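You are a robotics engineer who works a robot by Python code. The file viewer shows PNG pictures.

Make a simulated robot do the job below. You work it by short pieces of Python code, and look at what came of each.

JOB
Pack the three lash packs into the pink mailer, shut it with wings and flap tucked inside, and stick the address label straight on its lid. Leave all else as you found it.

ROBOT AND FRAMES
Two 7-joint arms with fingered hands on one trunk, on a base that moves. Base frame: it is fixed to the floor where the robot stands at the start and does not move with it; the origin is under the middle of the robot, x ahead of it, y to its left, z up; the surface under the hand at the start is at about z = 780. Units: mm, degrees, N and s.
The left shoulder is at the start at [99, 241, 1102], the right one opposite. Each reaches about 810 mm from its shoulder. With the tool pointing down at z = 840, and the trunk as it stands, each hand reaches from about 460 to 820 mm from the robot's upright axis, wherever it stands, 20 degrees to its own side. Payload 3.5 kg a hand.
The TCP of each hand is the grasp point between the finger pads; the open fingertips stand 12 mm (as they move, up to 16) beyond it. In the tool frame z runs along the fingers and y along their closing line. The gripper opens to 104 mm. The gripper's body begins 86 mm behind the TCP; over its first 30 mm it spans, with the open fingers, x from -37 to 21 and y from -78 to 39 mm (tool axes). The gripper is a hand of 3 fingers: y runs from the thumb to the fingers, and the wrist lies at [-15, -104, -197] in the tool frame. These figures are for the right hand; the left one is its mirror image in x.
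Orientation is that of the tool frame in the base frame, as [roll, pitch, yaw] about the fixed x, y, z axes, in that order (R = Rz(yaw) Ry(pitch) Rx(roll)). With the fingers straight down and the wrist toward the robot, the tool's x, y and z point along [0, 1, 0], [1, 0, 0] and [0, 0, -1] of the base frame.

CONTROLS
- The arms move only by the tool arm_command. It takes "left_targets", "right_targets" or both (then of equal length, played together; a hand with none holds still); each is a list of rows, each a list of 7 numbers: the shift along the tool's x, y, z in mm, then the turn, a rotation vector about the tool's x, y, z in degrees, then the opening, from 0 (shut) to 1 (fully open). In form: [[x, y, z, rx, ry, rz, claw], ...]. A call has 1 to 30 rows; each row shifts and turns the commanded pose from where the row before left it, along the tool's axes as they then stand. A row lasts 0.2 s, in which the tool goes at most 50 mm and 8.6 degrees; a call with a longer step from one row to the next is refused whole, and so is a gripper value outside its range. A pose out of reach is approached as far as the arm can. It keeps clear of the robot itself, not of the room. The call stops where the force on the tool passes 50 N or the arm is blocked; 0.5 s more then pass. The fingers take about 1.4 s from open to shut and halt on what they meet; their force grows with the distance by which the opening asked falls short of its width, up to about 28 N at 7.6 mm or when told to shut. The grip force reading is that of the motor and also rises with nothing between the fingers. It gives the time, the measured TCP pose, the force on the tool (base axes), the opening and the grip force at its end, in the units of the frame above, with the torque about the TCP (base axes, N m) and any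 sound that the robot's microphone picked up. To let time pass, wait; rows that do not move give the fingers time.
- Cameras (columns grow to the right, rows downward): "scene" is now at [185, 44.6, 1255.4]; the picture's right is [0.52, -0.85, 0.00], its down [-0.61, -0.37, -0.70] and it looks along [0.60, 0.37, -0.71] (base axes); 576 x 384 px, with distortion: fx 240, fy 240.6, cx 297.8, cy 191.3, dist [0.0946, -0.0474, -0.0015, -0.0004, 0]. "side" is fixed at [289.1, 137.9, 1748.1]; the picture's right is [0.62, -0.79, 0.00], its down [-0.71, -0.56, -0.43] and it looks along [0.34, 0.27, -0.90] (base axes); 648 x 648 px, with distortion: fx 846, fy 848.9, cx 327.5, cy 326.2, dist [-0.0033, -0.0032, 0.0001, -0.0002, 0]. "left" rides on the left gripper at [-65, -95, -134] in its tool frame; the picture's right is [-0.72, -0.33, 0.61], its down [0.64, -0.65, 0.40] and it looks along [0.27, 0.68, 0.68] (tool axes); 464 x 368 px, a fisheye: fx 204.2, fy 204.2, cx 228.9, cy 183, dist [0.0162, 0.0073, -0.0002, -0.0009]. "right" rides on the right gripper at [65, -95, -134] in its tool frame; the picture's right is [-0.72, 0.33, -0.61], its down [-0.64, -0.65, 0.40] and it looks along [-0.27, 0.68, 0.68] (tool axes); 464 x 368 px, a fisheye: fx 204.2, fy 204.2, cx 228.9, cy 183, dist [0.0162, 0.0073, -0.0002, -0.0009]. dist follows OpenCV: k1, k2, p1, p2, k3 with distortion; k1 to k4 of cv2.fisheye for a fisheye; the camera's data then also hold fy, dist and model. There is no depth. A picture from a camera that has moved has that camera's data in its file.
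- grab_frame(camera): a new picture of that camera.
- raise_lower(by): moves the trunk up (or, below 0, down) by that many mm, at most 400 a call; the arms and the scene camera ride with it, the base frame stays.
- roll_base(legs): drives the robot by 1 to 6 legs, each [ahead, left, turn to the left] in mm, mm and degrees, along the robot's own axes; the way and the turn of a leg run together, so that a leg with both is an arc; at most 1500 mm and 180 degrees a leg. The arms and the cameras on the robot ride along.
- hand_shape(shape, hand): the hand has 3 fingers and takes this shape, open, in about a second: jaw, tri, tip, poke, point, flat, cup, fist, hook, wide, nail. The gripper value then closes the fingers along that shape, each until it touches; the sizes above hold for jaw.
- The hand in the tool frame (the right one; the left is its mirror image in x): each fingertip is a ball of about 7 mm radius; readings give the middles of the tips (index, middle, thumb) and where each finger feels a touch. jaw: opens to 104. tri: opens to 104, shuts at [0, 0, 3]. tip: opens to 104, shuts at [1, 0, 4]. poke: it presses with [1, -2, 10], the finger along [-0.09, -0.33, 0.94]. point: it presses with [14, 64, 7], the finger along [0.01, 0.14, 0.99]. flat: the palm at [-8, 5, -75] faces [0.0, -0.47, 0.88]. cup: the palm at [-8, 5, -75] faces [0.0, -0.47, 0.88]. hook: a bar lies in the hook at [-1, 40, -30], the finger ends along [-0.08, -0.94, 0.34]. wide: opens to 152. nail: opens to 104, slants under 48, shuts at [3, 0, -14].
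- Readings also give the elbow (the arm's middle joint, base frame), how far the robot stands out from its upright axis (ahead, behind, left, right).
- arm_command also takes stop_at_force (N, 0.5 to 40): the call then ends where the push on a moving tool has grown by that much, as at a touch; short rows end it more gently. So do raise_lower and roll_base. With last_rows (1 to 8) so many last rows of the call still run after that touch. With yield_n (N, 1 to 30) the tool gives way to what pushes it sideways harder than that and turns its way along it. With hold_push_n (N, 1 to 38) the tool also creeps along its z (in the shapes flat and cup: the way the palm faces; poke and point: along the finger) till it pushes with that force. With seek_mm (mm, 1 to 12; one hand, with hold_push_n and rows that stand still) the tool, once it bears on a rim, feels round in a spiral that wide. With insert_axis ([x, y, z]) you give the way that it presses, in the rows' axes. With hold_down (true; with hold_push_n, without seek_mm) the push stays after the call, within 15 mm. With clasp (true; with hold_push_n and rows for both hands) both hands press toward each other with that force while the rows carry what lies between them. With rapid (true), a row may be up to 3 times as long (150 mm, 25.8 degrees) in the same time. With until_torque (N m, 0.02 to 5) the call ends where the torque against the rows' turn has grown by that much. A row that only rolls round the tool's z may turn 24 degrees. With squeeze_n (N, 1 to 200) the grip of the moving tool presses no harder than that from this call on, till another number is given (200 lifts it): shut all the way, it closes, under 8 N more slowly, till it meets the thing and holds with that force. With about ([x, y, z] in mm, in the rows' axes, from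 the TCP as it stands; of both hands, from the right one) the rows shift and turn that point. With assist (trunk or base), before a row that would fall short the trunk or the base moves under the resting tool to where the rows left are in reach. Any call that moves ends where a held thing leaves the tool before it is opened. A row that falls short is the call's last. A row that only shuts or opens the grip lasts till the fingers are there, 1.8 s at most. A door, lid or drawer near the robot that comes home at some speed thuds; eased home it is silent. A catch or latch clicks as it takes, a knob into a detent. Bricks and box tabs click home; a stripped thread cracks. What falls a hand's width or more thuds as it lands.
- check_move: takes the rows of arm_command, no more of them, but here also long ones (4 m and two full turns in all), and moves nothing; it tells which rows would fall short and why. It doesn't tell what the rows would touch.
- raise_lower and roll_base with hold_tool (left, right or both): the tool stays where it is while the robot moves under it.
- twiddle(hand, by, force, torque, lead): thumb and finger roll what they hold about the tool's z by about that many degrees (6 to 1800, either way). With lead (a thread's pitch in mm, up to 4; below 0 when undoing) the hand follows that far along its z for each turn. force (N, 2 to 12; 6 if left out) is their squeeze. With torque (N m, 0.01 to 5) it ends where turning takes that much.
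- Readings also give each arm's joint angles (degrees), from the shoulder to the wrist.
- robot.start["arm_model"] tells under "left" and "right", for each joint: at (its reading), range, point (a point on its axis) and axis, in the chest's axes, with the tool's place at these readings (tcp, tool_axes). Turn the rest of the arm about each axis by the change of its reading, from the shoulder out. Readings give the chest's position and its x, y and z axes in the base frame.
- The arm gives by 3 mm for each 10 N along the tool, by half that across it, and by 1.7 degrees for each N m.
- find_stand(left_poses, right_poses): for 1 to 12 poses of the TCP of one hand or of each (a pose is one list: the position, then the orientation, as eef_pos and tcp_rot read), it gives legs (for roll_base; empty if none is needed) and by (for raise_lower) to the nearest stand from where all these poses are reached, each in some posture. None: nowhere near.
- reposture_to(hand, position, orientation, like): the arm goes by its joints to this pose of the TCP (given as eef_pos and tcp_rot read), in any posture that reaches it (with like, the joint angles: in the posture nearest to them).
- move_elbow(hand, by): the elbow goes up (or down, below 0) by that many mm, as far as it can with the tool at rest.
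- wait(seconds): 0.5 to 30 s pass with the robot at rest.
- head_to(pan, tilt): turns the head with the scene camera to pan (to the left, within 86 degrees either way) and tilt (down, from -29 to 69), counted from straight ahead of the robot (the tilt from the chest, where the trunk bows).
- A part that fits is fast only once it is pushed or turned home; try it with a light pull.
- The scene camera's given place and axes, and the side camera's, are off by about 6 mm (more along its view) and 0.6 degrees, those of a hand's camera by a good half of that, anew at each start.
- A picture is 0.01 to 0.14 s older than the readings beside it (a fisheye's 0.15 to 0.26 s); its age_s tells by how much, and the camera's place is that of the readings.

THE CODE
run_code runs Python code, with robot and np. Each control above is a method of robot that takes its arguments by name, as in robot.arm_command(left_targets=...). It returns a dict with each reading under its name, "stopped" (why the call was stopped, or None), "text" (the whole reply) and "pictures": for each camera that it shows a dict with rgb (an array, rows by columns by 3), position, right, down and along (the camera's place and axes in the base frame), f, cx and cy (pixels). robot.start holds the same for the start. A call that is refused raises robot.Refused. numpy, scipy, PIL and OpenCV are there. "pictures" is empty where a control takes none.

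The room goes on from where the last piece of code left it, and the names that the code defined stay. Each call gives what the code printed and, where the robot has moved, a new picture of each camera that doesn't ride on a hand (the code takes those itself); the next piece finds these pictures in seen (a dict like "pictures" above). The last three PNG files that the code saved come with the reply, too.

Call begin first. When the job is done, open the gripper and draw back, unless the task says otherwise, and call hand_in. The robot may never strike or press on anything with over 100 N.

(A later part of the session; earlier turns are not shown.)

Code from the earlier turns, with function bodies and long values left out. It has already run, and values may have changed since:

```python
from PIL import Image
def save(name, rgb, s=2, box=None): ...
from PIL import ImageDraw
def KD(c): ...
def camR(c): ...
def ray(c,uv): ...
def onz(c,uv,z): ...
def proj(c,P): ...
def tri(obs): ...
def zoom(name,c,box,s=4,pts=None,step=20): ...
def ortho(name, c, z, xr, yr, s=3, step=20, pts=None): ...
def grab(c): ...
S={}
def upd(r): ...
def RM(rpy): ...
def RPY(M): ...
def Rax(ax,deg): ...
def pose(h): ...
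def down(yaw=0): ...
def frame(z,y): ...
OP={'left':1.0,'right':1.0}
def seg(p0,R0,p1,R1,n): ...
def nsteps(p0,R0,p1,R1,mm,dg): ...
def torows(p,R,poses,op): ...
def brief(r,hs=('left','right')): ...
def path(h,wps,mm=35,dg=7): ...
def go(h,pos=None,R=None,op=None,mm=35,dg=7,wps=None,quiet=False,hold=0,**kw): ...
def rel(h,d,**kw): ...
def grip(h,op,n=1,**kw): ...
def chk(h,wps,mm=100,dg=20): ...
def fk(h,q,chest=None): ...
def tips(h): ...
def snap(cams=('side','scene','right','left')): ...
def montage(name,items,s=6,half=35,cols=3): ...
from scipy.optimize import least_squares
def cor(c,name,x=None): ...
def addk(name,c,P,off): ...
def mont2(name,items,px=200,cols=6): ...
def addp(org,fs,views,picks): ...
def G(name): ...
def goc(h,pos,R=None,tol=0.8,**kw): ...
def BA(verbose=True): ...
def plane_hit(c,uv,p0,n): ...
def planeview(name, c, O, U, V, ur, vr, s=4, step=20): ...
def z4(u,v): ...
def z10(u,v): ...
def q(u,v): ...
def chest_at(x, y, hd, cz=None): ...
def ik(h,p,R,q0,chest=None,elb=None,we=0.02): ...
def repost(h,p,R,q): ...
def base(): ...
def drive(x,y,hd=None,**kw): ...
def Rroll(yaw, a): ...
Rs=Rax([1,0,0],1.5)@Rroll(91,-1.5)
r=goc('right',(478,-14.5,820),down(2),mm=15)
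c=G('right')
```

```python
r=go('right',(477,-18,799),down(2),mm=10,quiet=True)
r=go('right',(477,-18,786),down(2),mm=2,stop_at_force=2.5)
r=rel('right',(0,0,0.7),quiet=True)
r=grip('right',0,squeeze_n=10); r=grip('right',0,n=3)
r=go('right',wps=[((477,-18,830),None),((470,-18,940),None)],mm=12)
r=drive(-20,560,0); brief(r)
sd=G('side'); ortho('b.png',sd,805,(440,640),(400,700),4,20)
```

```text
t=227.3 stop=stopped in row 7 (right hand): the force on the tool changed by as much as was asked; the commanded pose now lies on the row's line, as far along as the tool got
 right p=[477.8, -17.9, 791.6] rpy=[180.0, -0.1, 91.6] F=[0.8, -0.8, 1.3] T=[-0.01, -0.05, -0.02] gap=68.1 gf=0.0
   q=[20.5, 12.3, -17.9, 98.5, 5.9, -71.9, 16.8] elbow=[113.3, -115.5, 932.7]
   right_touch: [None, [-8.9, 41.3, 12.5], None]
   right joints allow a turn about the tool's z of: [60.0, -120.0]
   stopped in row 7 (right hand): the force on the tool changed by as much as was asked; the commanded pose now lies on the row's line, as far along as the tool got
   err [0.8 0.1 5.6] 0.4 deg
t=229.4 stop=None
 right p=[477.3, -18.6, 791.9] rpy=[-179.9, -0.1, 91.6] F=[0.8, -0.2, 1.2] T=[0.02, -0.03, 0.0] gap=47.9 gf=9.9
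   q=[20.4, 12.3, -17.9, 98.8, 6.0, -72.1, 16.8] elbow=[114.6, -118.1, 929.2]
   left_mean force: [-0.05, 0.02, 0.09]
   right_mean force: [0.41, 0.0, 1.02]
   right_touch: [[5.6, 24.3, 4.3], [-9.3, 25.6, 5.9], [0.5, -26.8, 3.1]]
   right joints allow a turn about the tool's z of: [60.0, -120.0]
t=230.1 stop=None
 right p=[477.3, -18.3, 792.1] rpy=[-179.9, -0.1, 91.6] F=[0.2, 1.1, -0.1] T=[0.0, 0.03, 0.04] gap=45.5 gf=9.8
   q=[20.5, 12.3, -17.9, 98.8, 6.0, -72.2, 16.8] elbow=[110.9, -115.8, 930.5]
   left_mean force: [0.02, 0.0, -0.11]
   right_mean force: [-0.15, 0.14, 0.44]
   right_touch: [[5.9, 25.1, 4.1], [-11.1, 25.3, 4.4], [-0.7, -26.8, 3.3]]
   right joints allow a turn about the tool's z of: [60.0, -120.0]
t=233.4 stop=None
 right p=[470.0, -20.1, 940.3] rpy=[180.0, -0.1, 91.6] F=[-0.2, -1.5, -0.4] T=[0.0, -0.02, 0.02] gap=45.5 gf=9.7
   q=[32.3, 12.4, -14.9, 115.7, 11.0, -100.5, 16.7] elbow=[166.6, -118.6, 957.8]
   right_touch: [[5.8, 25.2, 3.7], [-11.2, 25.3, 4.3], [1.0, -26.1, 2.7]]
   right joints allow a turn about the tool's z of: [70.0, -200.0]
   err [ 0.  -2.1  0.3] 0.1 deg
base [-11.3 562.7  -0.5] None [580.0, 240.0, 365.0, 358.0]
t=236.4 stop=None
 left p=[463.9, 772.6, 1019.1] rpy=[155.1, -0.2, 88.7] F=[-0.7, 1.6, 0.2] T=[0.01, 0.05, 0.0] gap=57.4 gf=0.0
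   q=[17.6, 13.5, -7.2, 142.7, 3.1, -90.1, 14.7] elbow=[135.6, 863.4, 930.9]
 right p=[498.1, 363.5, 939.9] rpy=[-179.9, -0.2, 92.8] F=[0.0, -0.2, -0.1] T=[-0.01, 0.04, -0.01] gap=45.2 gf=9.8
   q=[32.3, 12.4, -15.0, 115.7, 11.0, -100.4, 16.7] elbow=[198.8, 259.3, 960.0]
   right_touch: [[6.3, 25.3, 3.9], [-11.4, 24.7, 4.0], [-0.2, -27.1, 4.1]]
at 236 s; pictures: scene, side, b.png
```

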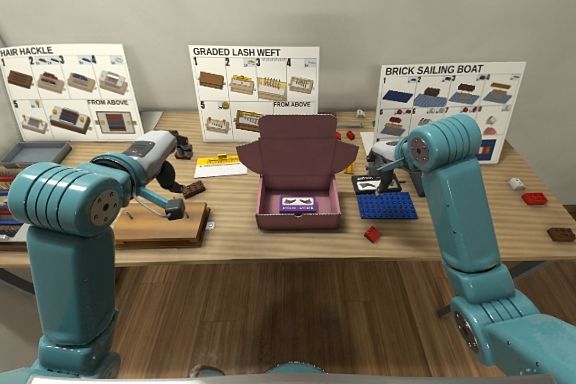

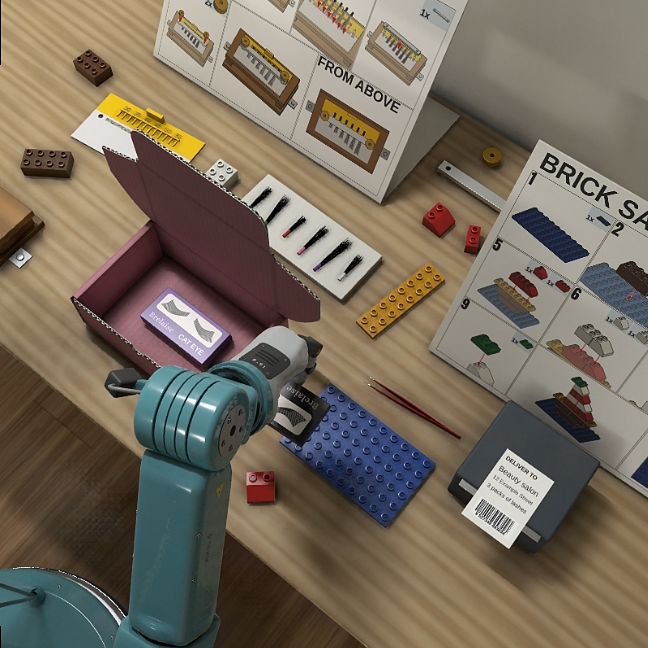

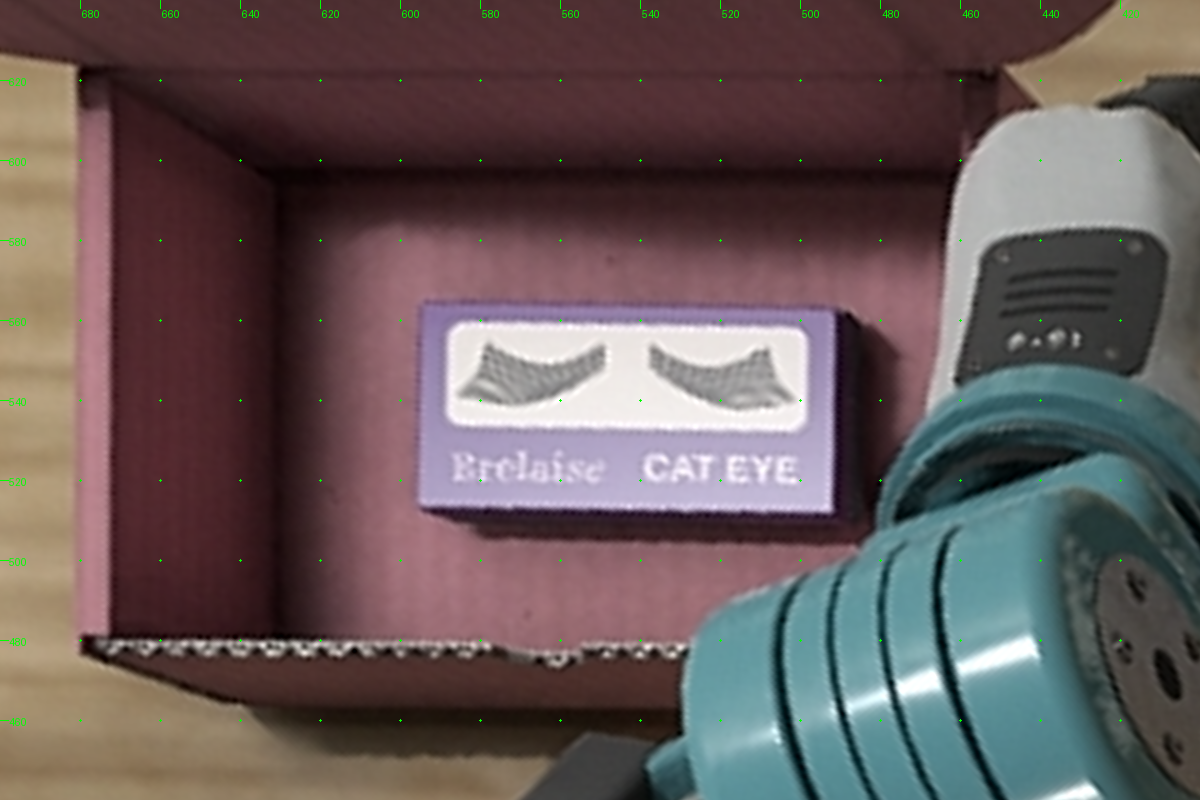

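```python
r=go('right',wps=[((500,500,930),down(0)),((538,545,890),down(0))],mm=20)
r=go('right',(538.5,545,828),down(0),mm=10,stop_at_force=4)
r=go('right',(538.5,545,808),down(0),mm=2,stop_at_force=2.5)
r=rel('right',(0,0,0.7),quiet=True)
r=grip('right',0.55)
r=go('right',wps=[((536,545,880),None),((480,480,940),None),((440,280,960),down(10))],mm=20)
sd=G('side'); ortho('b.png',sd,853.5,(440,640),(400,700),4,20)
```

```text
t=239.1 stop=None
 right p=[537.5, 544.0, 888.4] rpy=[-179.8, 0.2, 89.8] F=[-0.5, -1.2, -0.4] T=[0.0, -0.01, 0.03] gap=45.1 gf=9.8
   q=[50.7, 3.8, -51.8, 87.0, 8.1, -88.2, 50.7] elbow=[272.8, 318.3, 1007.8]
   right_touch: [[6.2, 24.6, 4.1], [-10.8, 25.1, 4.6], [-0.6, -27.6, 2.8]]
   right joints allow a turn about the tool's z of: [70.0, -110.0]
   err [-0.5 -1.  -1.6] 0.3 deg
t=241.9 stop=None
 right p=[539.6, 545.4, 828.0] rpy=[179.7, 0.1, 89.9] F=[-0.1, 0.4, -0.3] T=[-0.02, 0.0, 0.01] gap=44.9 gf=9.8
   q=[47.4, 3.7, -54.9, 80.0, 5.0, -78.6, 53.4] elbow=[256.6, 321.0, 995.1]
   right_touch: [[6.6, 24.3, 4.2], [-12.3, 25.0, 5.5], [-0.1, -25.6, 2.3]]
   right joints allow a turn about the tool's z of: [60.0, -100.0]
   err [1.1 0.4 0. ] 0.3 deg
t=244.3 stop=stopped in row 10 (right hand): the force on the tool changed by as much as was asked; the commanded pose now lies on the row's line, as far along as the tool got
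 right p=[539.4, 546.6, 816.7] rpy=[-179.9, 0.0, 90.4] F=[0.6, 0.6, 0.5] T=[-0.01, -0.03, -0.01] gap=44.9 gf=9.4
   q=[46.8, 3.6, -55.0, 78.4, 5.1, -76.7, 52.9] elbow=[251.9, 320.4, 992.8]
   right_touch: [[6.1, 24.9, 4.5], [-10.9, 25.1, 4.9], [0.1, -27.1, 2.8]]
   right joints allow a turn about the tool's z of: [60.0, -100.0]
   stopped in row 10 (right hand): the force on the tool changed by as much as was asked; the commanded pose now lies on the row's line, as far along as the tool got
   err [0.9 1.6 8.7] 0.4 deg
t=246.1 stop=None
 right p=[539.3, 546.5, 816.5] rpy=[-179.9, 0.1, 90.3] F=[-0.9, -0.2, -0.4] T=[-0.03, -0.02, -0.02] gap=57.8 gf=0.0
   q=[46.8, 3.6, -55.0, 78.3, 5.1, -76.8, 52.9] elbow=[252.0, 319.7, 993.3]
   left_mean force: [0.08, -0.15, -0.08]
   right_mean force: [-0.18, 0.07, -0.09]
   right_touch: [None, [-11.1, 64.5, -36.8], None]
   right joints allow a turn about the tool's z of: [60.0, -100.0]
t=250.7 stop=None
 right p=[440.7, 279.5, 960.4] rpy=[179.7, -0.4, 100.0] F=[-0.5, -0.1, 0.9] T=[0.01, -0.03, 0.02] gap=57.1 gf=0.0
   q=[31.1, 55.9, -23.0, 128.0, 46.4, -81.5, 34.3] elbow=[139.2, 73.7, 1063.4]
   right joints allow a turn about the tool's z of: [120.0, -210.0]
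   err [ 0.7 -0.5  0.4] 0.5 deg
at 251 s; pictures: scene, side, b.png
```

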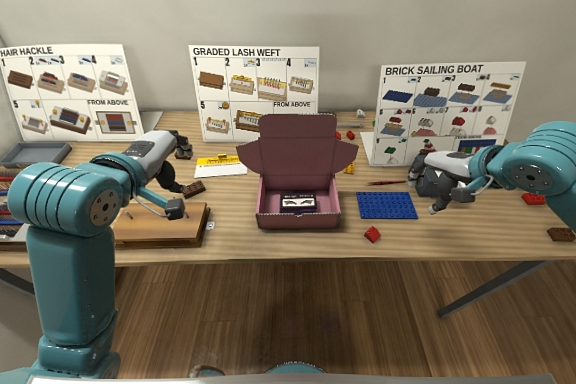

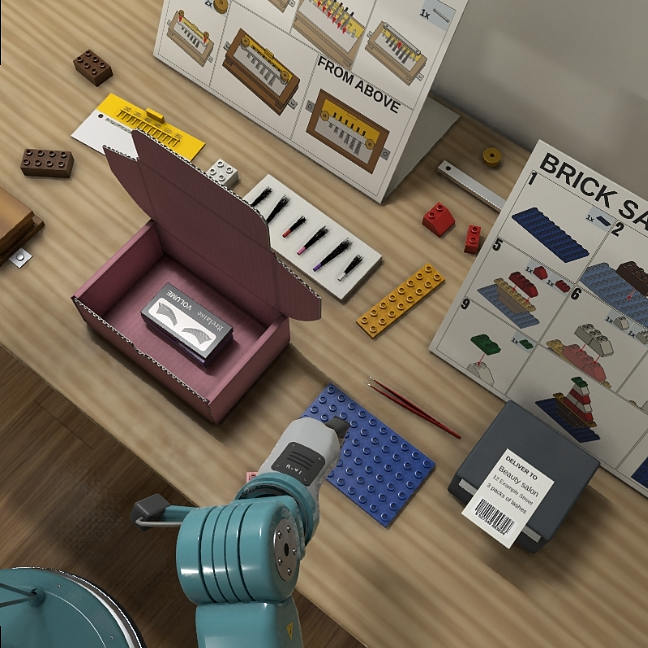

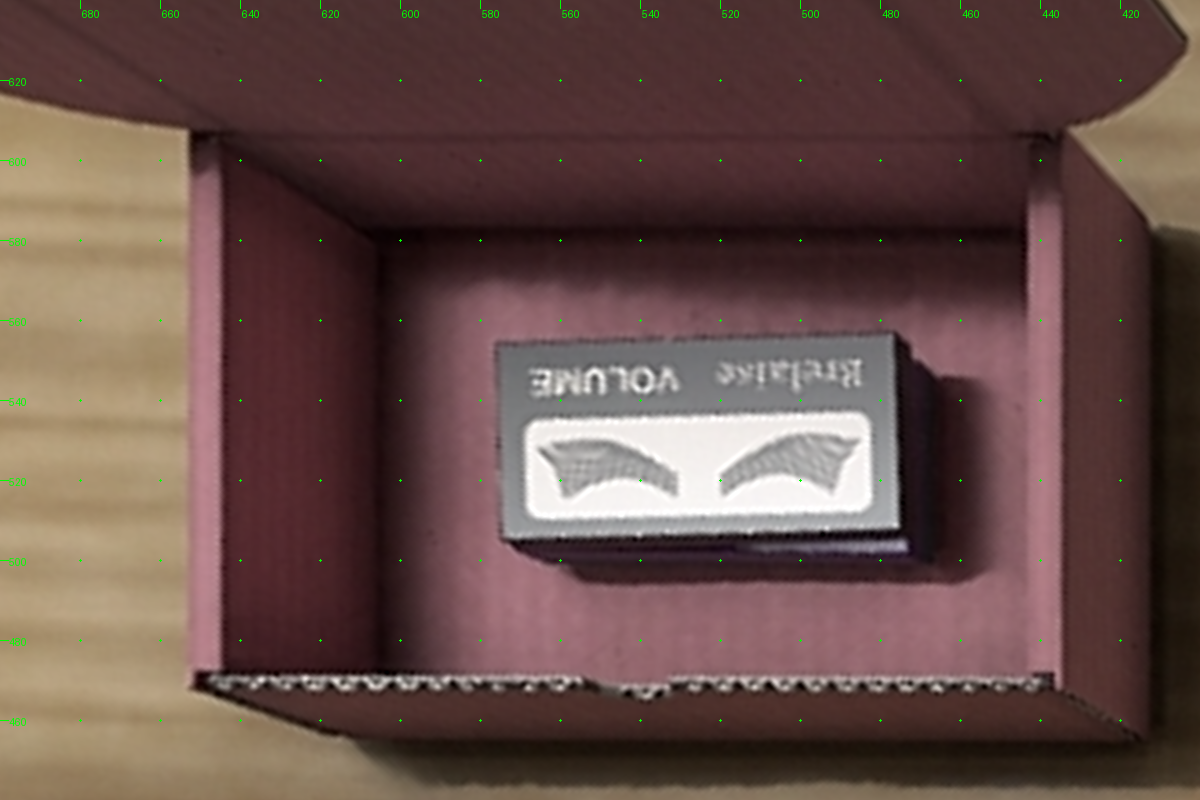

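```python
r=upd(robot.hand_shape(shape='point',hand='right')); OP['right']=1.0; print(r['text'])
r=go('right',(480,260,980),down(70),mm=25); print(S['right_fingertips'])
r=upd(robot.head_to(pan=-20,tilt=40))
c=G('scene'); zoom('a.png',c,(200,60,500,280),4,tips('right'))
c=G('right'); save('r.png',c['rgb'],2)
c=G('left'); save('l.png',c['rgb'],2.5)
```

```text
time: 252.3
left_eef_pos: [463.9, 772.5, 1019.3]
left_tcp_rot: [155.2, -0.1, 88.6]
left_wrist_force: [0.0, -0.3, 0.2]
left_wrist_torque: [-0.01, 0.0, -0.02]
left_finger_gap: 57.4
left_grip_force: 0.0
left_shape: jaw
left_fingertips: [[-5.4, 35.0, 3.8], [11.0, 37.0, 4.1], [0.1, -36.8, 2.2]]
left_joint angles: [17.7, 13.5, -7.2, 142.7, 3.2, -90.2, 14.7]
left_elbow: [136.6, 866.4, 930.0]
right_eef_pos: [441.0, 279.9, 960.2]
right_tcp_rot: [179.8, -0.4, 99.9]
right_wrist_force: [0.3, -0.5, 0.8]
right_wrist_torque: [-0.02, 0.01, 0.03]
right_finger_gap: 0.1
right_grip_force: 0.0
right_shape: point
right_fingertips: [[14.7, 66.9, -2.1], [-10.0, -6.1, -55.2], [17.7, 33.0, -26.5]]
right_joint angles: [31.2, 55.8, -23.1, 128.0, 46.3, -81.6, 34.4]
right_elbow: [139.2, 73.7, 1063.4]
trunk travel left (down, up): [-310.0, 444.0]
robot x, y, heading: [-11.3, 562.8, -0.5]
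stands out: [530.0, 240.0, 365.0, 561.0]
chest position: [29.0, 558.1, 1215.1]
chest axes: [[0.9927, -0.0128, -0.1198], [0.0129, 0.9999, 0.0], [0.1198, -0.0015, 0.9928]]
head pan, tilt: [-0.1, 49.9]
t=254.7 stop=None
 right p=[476.5, 257.9, 979.2] rpy=[-179.9, 0.0, 160.0] F=[0.2, 1.4, -1.2] T=[-0.01, 0.01, 0.0] gap=95.9 gf=0.0
   q=[50.4, 50.9, -27.4, 92.7, 89.2, -86.7, -45.6] elbow=[197.6, 90.4, 1084.0]
   right joints allow a turn about the tool's z of: [200.0, -130.0]
   err [-3.5 -2.1 -0.8] 0.1 deg
[[14.6, 61.8, -0.6], [-9.8, -7.2, -58.2], [17.3, 31.4, -27.3]]
at 256 s; pictures: scene, side, a.png, r.png, l.png
```

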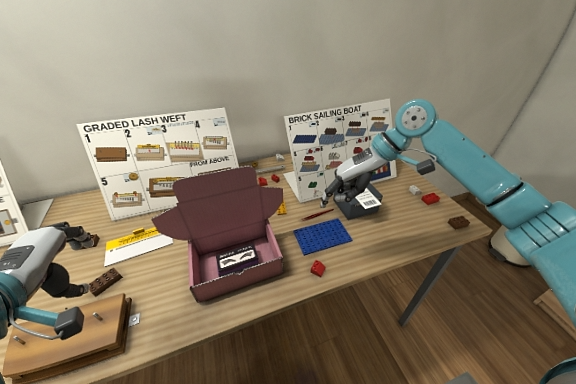

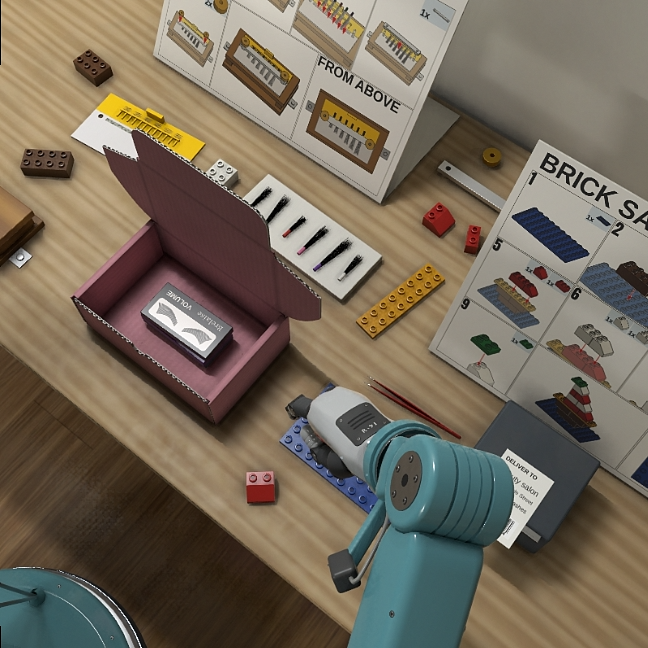

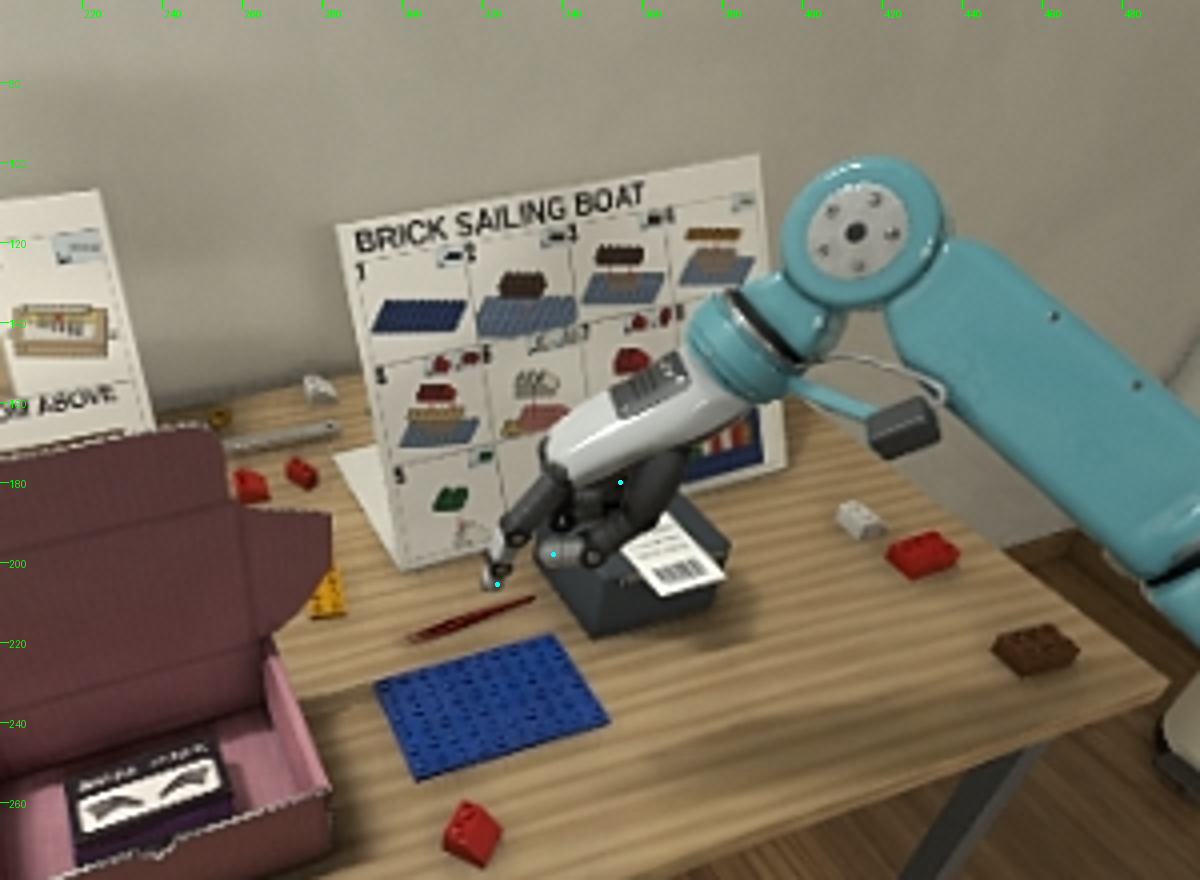

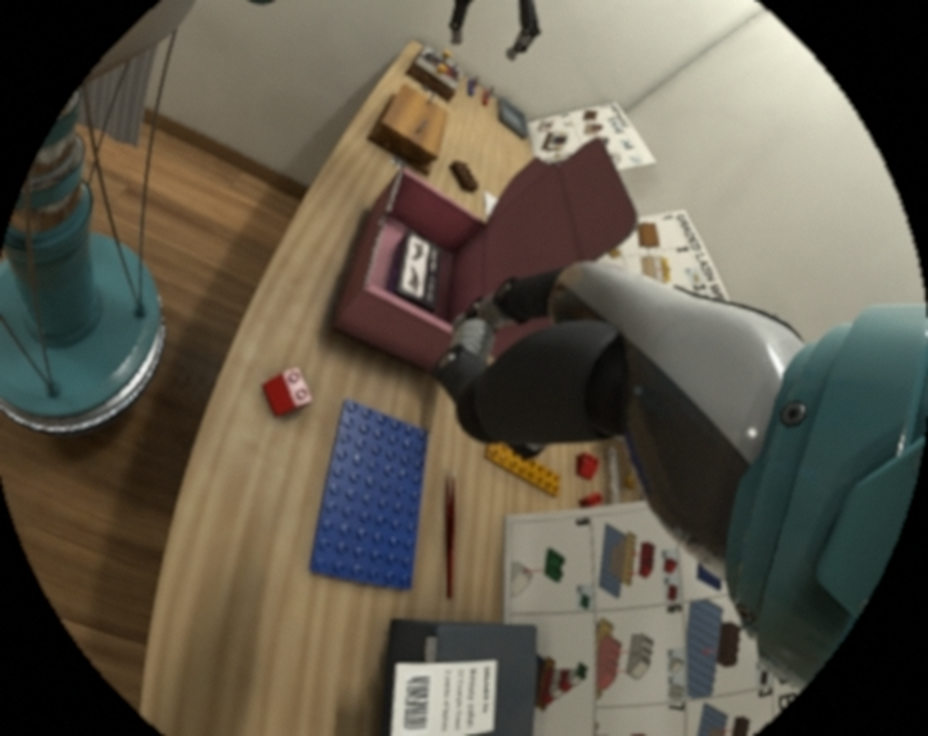

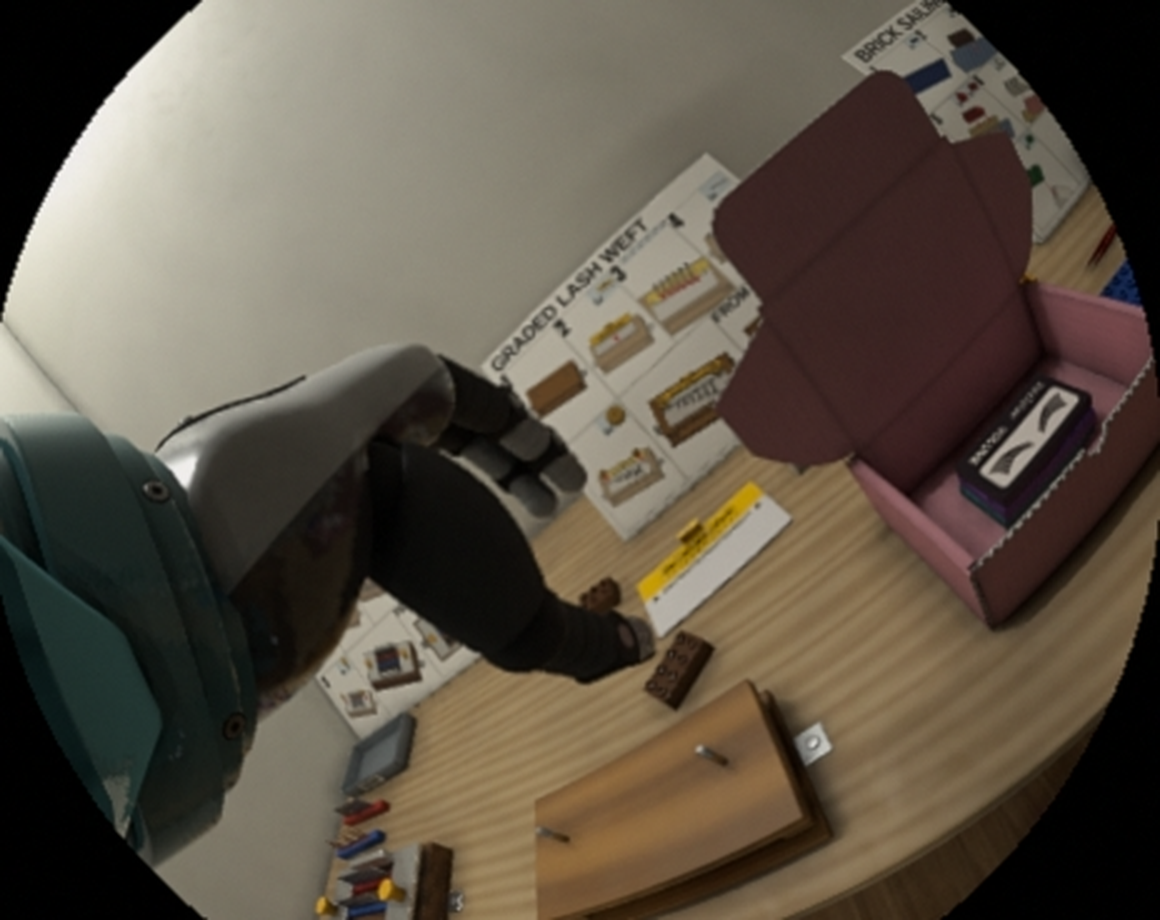

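```python
r=go('left',(430,800,1019),None,quiet=True)
r=drive(55,545,0)
BX=dict(x=606.0,y=543.5,psi=0.,phi=90.,aR=0.,aL=0.,b=0.)
HZ=853.5
WO=[(2,0),(5,10),(10,20),(25,38),(45,54),(60,62),(105,62),(127,2)]
FO=[(-92,0),(-92,45),(-88,55),(-78,61),(78,61),(88,55),(92,45),(92,0)]
def lidframe(B):
    Rz=Rax([0,0,1],B['psi']); ph=np.radians(B['phi'])
    return np.array([B['x'],B['y'],HZ]),Rz@np.array([-np.cos(ph),0,np.sin(ph)]),Rz@np.array([-np.sin(ph),0,-np.cos(ph)]),Rz@np.array([0,1.,0]),Rz
def wingpt(B,s,v,w,off=0,a=None):
    O,ev,n,ey,_=lidframe(B); a=np.radians((B['aL'] if s>0 else B['aR']) if a is None else a)
    d=s*ey*np.cos(a)+n*np.sin(a); out=s*ey*np.sin(a)-n*np.cos(a)
    return O+ev*v+s*ey*96.5+d*w+out*off
def flappt(B,u,w,off=0,b=None):
    O,ev,n,ey,_=lidframe(B); b=np.radians(B['b'] if b is None else b)
    d=ev*np.cos(b)+n*np.sin(b); out=ev*np.sin(b)-n*np.cos(b)
    return O+ev*134+ey*u+d*w+out*off
def wire(B):
    O,ev,n,ey,Rz=lidframe(B); L=[]
    L.append([O+ey*u+ev*v for u,v in[(-96.5,0),(-96.5,134),(96.5,134),(96.5,0),(-96.5,0)]])
    for s in(1,-1): L.append([wingpt(B,s,v,w) for v,w in WO])
    L.append([flappt(B,u,w) for u,w in FO])
    L.append([O+Rz@np.array([x,y,0]) for x,y in[(2,-109),(-138,-109),(-138,109),(2,109)]])
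    L.append([O+Rz@np.array([x,y,0]) for x,y in[(0,-100.7),(-135,-100.7),(-135,100.7),(0,100.7)]])
    L.append([O+Rz@np.array([x,y,-73.5]) for x,y in[(2,-109),(-138,-109),(-138,109)]])
    return L
def over(c,B,box=None,s=3,pts=None,lines=True,size=None):
    if box is None:
        uv=proj(c,np.concatenate([np.array(l) for l in wire(B)])); m=15
        box=(int(uv[:,0].min()-m),int(uv[:,1].min()-m),int(uv[:,0].max()+m),int(uv[:,1].max()+m))
    if size: s=size/max(box[2]-box[0],box[3]-box[1])
    im=Image.fromarray(np.asarray(c['rgb']).astype(np.uint8)).crop(box)
    im=Image.fromarray((255*(np.asarray(im)/255.)**0.75).astype(np.uint8))
    im=im.resize((int(im.width*s),int(im.height*s)),Image.BICUBIC); d=ImageDraw.Draw(im)
    T=lambda uv:[((u+.5-box[0])*s,(v+.5-box[1])*s) for u,v in uv]
    if lines:
      for l in wire(B):
        l=np.array(l); P=np.concatenate([np.linspace(l[i],l[i+1],max(2,int(np.linalg.norm(l[i+1]-l[i])/4))) for i in range(len(l)-1)])
        for x,y in T(proj(c,P)): d.rectangle([x-.5,y-.5,x+.5,y+.5],fill=(0,255,0))
    if pts is not None:
        for x,y in T(proj(c,pts)): d.ellipse([x-2,y-2,x+2,y+2],fill=(0,255,255))
    return im,box,s
VW={}
def look(B=None,cams=('side','scene'),size=900,lines=True):
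    B=B or BX
    for i,n in enumerate(cams):
        c=G(n); im,box,s=over(c,B,pts=np.concatenate([tips('left'),tips('right')]),size=size,lines=lines); im.save('v%d.png'%i); VW[n]=(c,box,s)
def px(n,x,y):
    c,box,s=VW[n]; return c,np.array([x/s+box[0]-.5,y/s+box[1]-.5])
r=upd(robot.head_to(pan=0,tilt=42))
look()
```

```text
base [ 47.5 543.6  -0.6] None [535.0, 240.0, 368.0, 540.0]
at 259 s; pictures: scene, side, v0.png, v1.png
```

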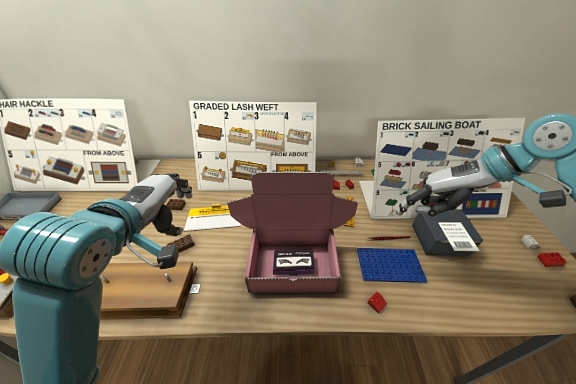

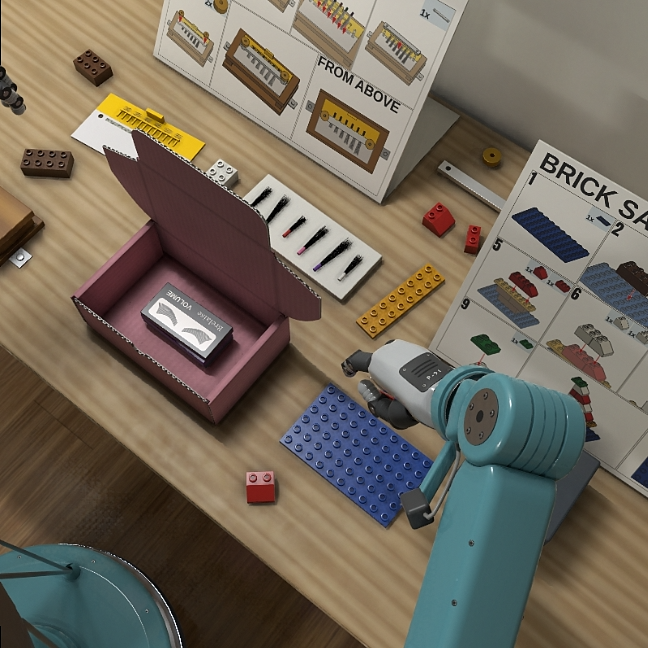

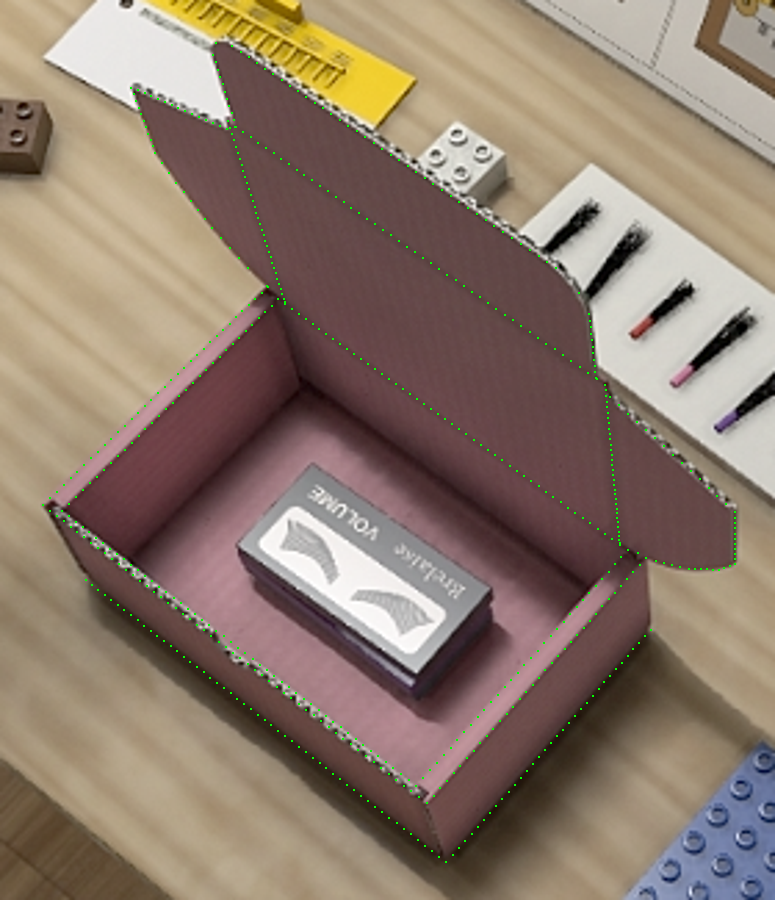

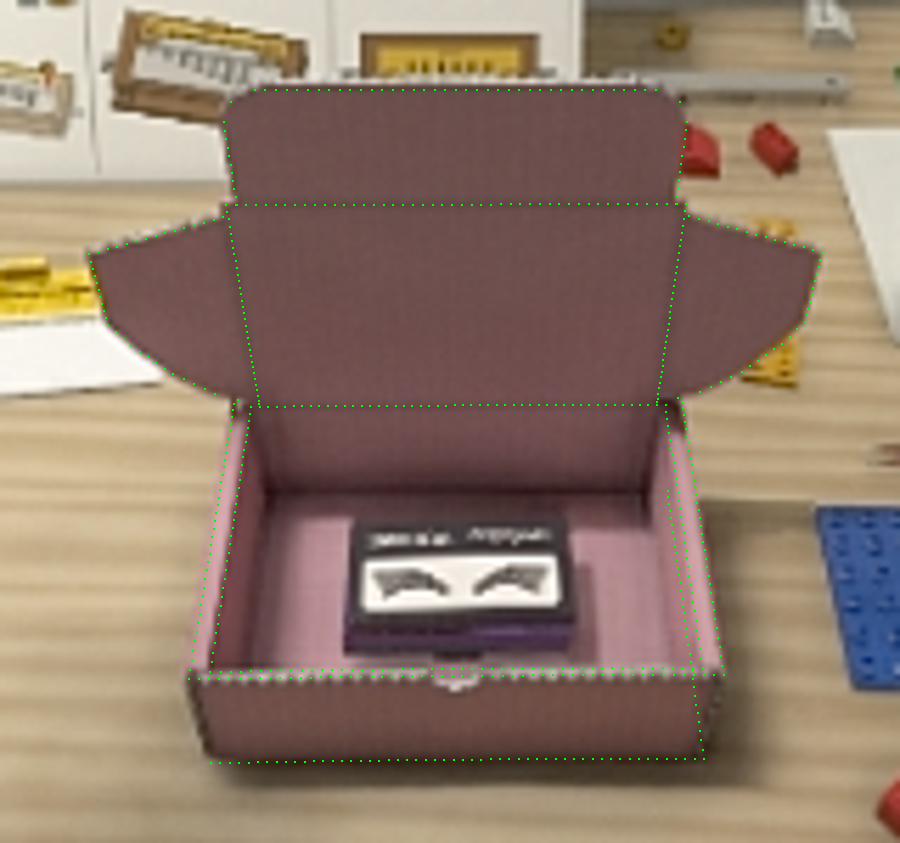

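```python
TP={'right':np.array([14.6,62,-0.6]),'left':np.array([-14.6,62,-0.6])}
def tipw(h,P,R): return (np.array(P,float)-R@TP[h],R)
Rr=down(75)
chk('right',[tipw('right',(635,350,990),Rr),tipw('right',(626,398,943),Rr)]+[tipw('right',wingpt(BX,-1,89,48,10,a),Rr) for a in(0,30,60,90,120)])
r=go('right',wps=[tipw('right',(635,340,990),Rr),tipw('right',(630,360,945),Rr),tipw('right',(628,398,943),Rr)],mm=20)
r=go('right',wps=[tipw('right',wingpt(BX,-1,89,48,10,a),Rr) for a in range(-5,36,5)],mm=5,hold=4)
print(tips('right')[0],wingpt(BX,-1,89,48,10,35))
look(dict(BX,aR=35))
```

```text
every row is in reach
right fingertips at the last pose, as now bent (base frame): [[560.0, 462.0, 943.0], [566.0, 389.0, 1001.0], [549.0, 433.0, 970.0]]
t=261.5 stop=None
 right p=[625.8, 332.6, 941.0] rpy=[180.0, -0.6, 164.7] F=[0.7, -0.7, -0.1] T=[-0.01, 0.0, -0.03] gap=95.9 gf=0.1
   q=[62.3, 30.1, -36.9, 69.0, 79.2, -84.7, -53.3] elbow=[347.4, 160.9, 1079.2]
   right joints allow a turn about the tool's z of: [130.0, -40.0]
   err [-0.3 -1.7 -1.4] 0.7 deg
t=264.4 stop=None
 right p=[584.7, 338.2, 945.0] rpy=[179.8, 0.0, 165.2] F=[0.2, 0.3, 0.0] T=[-0.01, -0.01, 0.01] gap=95.9 gf=0.1
   q=[55.7, 35.3, -35.3, 84.3, 79.9, -84.3, -46.1] elbow=[323.7, 138.8, 1061.4]
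   left_mean force: [-0.19, 0.18, 0.0]
   right_mean force: [0.44, -0.26, 0.07]
   right joints allow a turn about the tool's z of: [210.0, -120.0]
   err [-0.  -0.1  3.1] 0.3 deg
[586.4 401.7 945.8] [586.7 401.9 942.5]
at 264 s; pictures: scene, side, v0.png, v1.png
```

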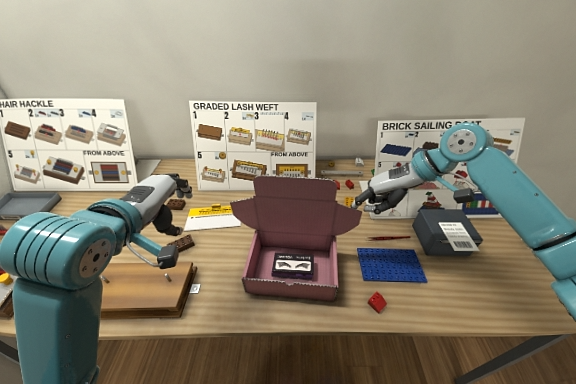

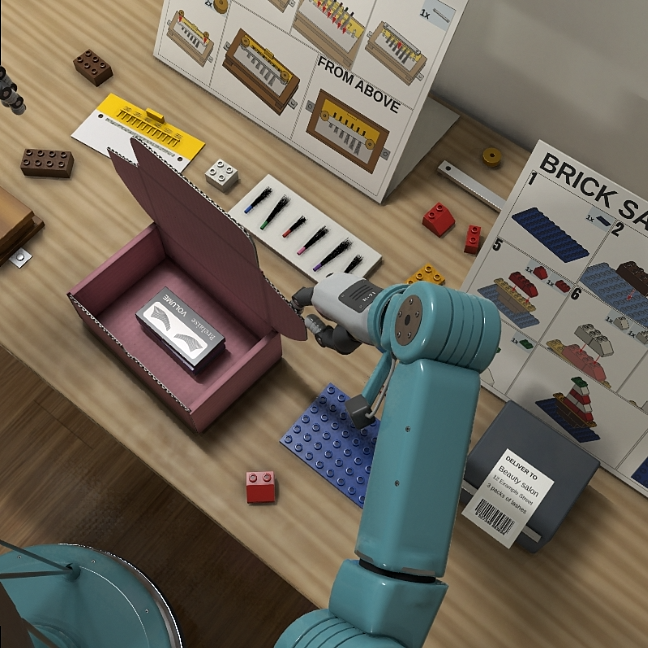

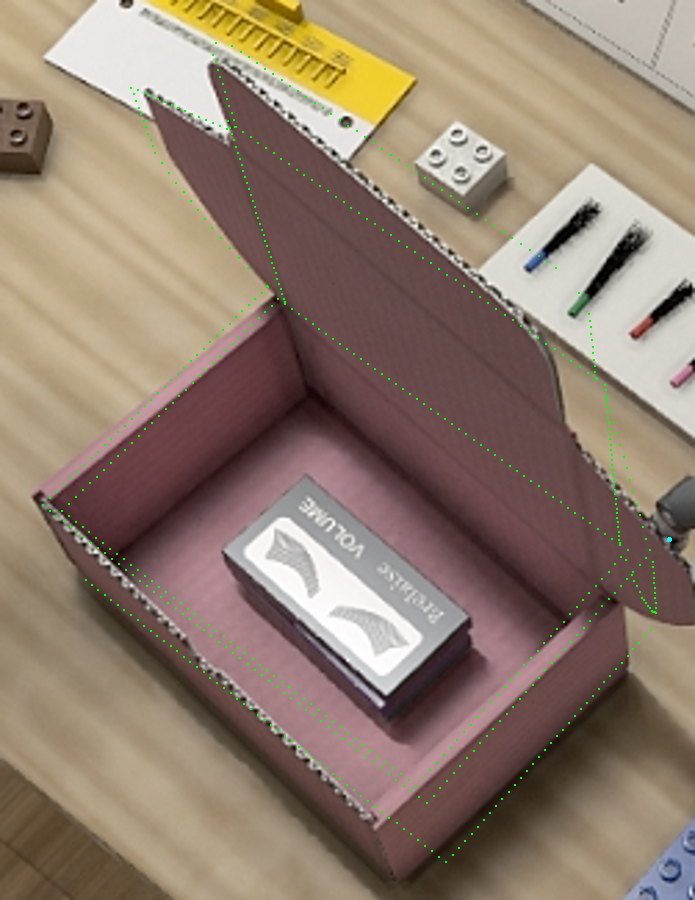

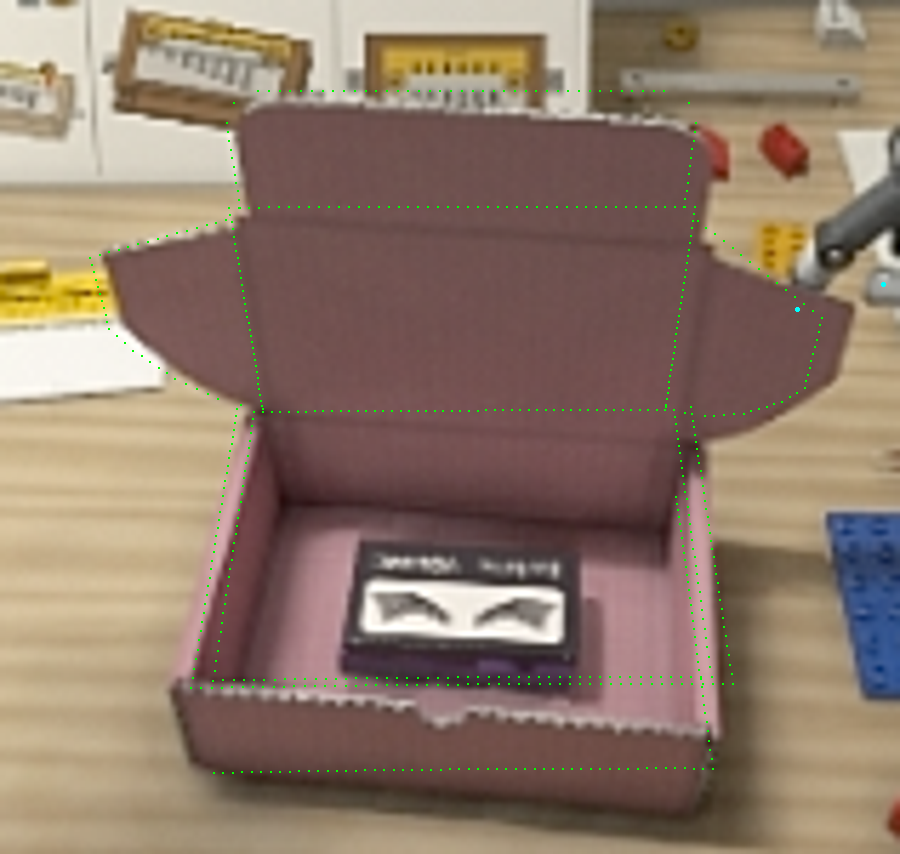

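```python
r=go('right',wps=[tipw('right',(615,395,945),Rr),tipw('right',(615,300,960),Rr)],mm=15)
def named(B,k):
    O,ev,n,ey,Rz=lidframe(B)
    D={'nr':O+Rz@np.array([-138,-109,0]),'nl':O+Rz@np.array([-138,109,0]),'nrb':O+Rz@np.array([-138,-109,-73.5]),'frb':O+Rz@np.array([3,-109,-73.5]),'nlb':O+Rz@np.array([-138,109,-73.5]),
       'fr':O+Rz@np.array([2,-109,0]),'fl':O+Rz@np.array([2,109,0]),
       'ltr':O+ev*134-ey*96.5,'ltl':O+ev*134+ey*96.5,
       'wR1':wingpt(B,-1,105,62),'wR2':wingpt(B,-1,60,62),'wL1':wingpt(B,1,105,62),'wL2':wingpt(B,1,60,62),
       'fR':flappt(B,-88,55),'fL':flappt(B,88,55),'fM':flappt(B,0,61)}
    return D[k]
def fit(picks,keys=('x','y','psi','phi','aR','aL','b'),B0=None):
    B0=dict(B0 or BX); x0=np.array([B0[k] for k in keys]); obs=[(px(n,x,y),k) for n,k,x,y in picks]
    def f(x):
        B=dict(B0,**dict(zip(keys,x)))
        return np.concatenate([proj(c,named(B,k))[0]-uv for (c,uv),k in obs]+[0.003*(x-x0)])
    s=least_squares(f,x0); BX.update(B0); BX.update({k:round(float(v),1) for k,v in zip(keys,s.x)})
    print(BX,np.hypot(*s.fun[:2*len(obs)].reshape(-1,2).T))
def redraw():
    for i,(n,(c,box,s)) in enumerate(VW.items()):
        over(c,BX,box,s,pts=np.concatenate([tips('left'),tips('right')]))[0].save('v%d.png'%i)
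look(dict(BX,psi=-6,x=593,y=535))
```

```text
t=266.7 stop=None
 right p=[612.4, 237.2, 956.8] rpy=[-179.8, 0.2, 165.2] F=[-0.1, 0.3, -0.3] T=[0.0, -0.01, 0.0] gap=95.9 gf=0.0
   q=[62.0, 38.9, -32.0, 66.4, 84.1, -90.6, -62.9] elbow=[329.1, 120.4, 1092.7]
   right joints allow a turn about the tool's z of: [220.0, -40.0]
   err [-0.7  0.9 -2.6] 0.3 deg
at 267 s; pictures: scene, side, v0.png, v1.png
```

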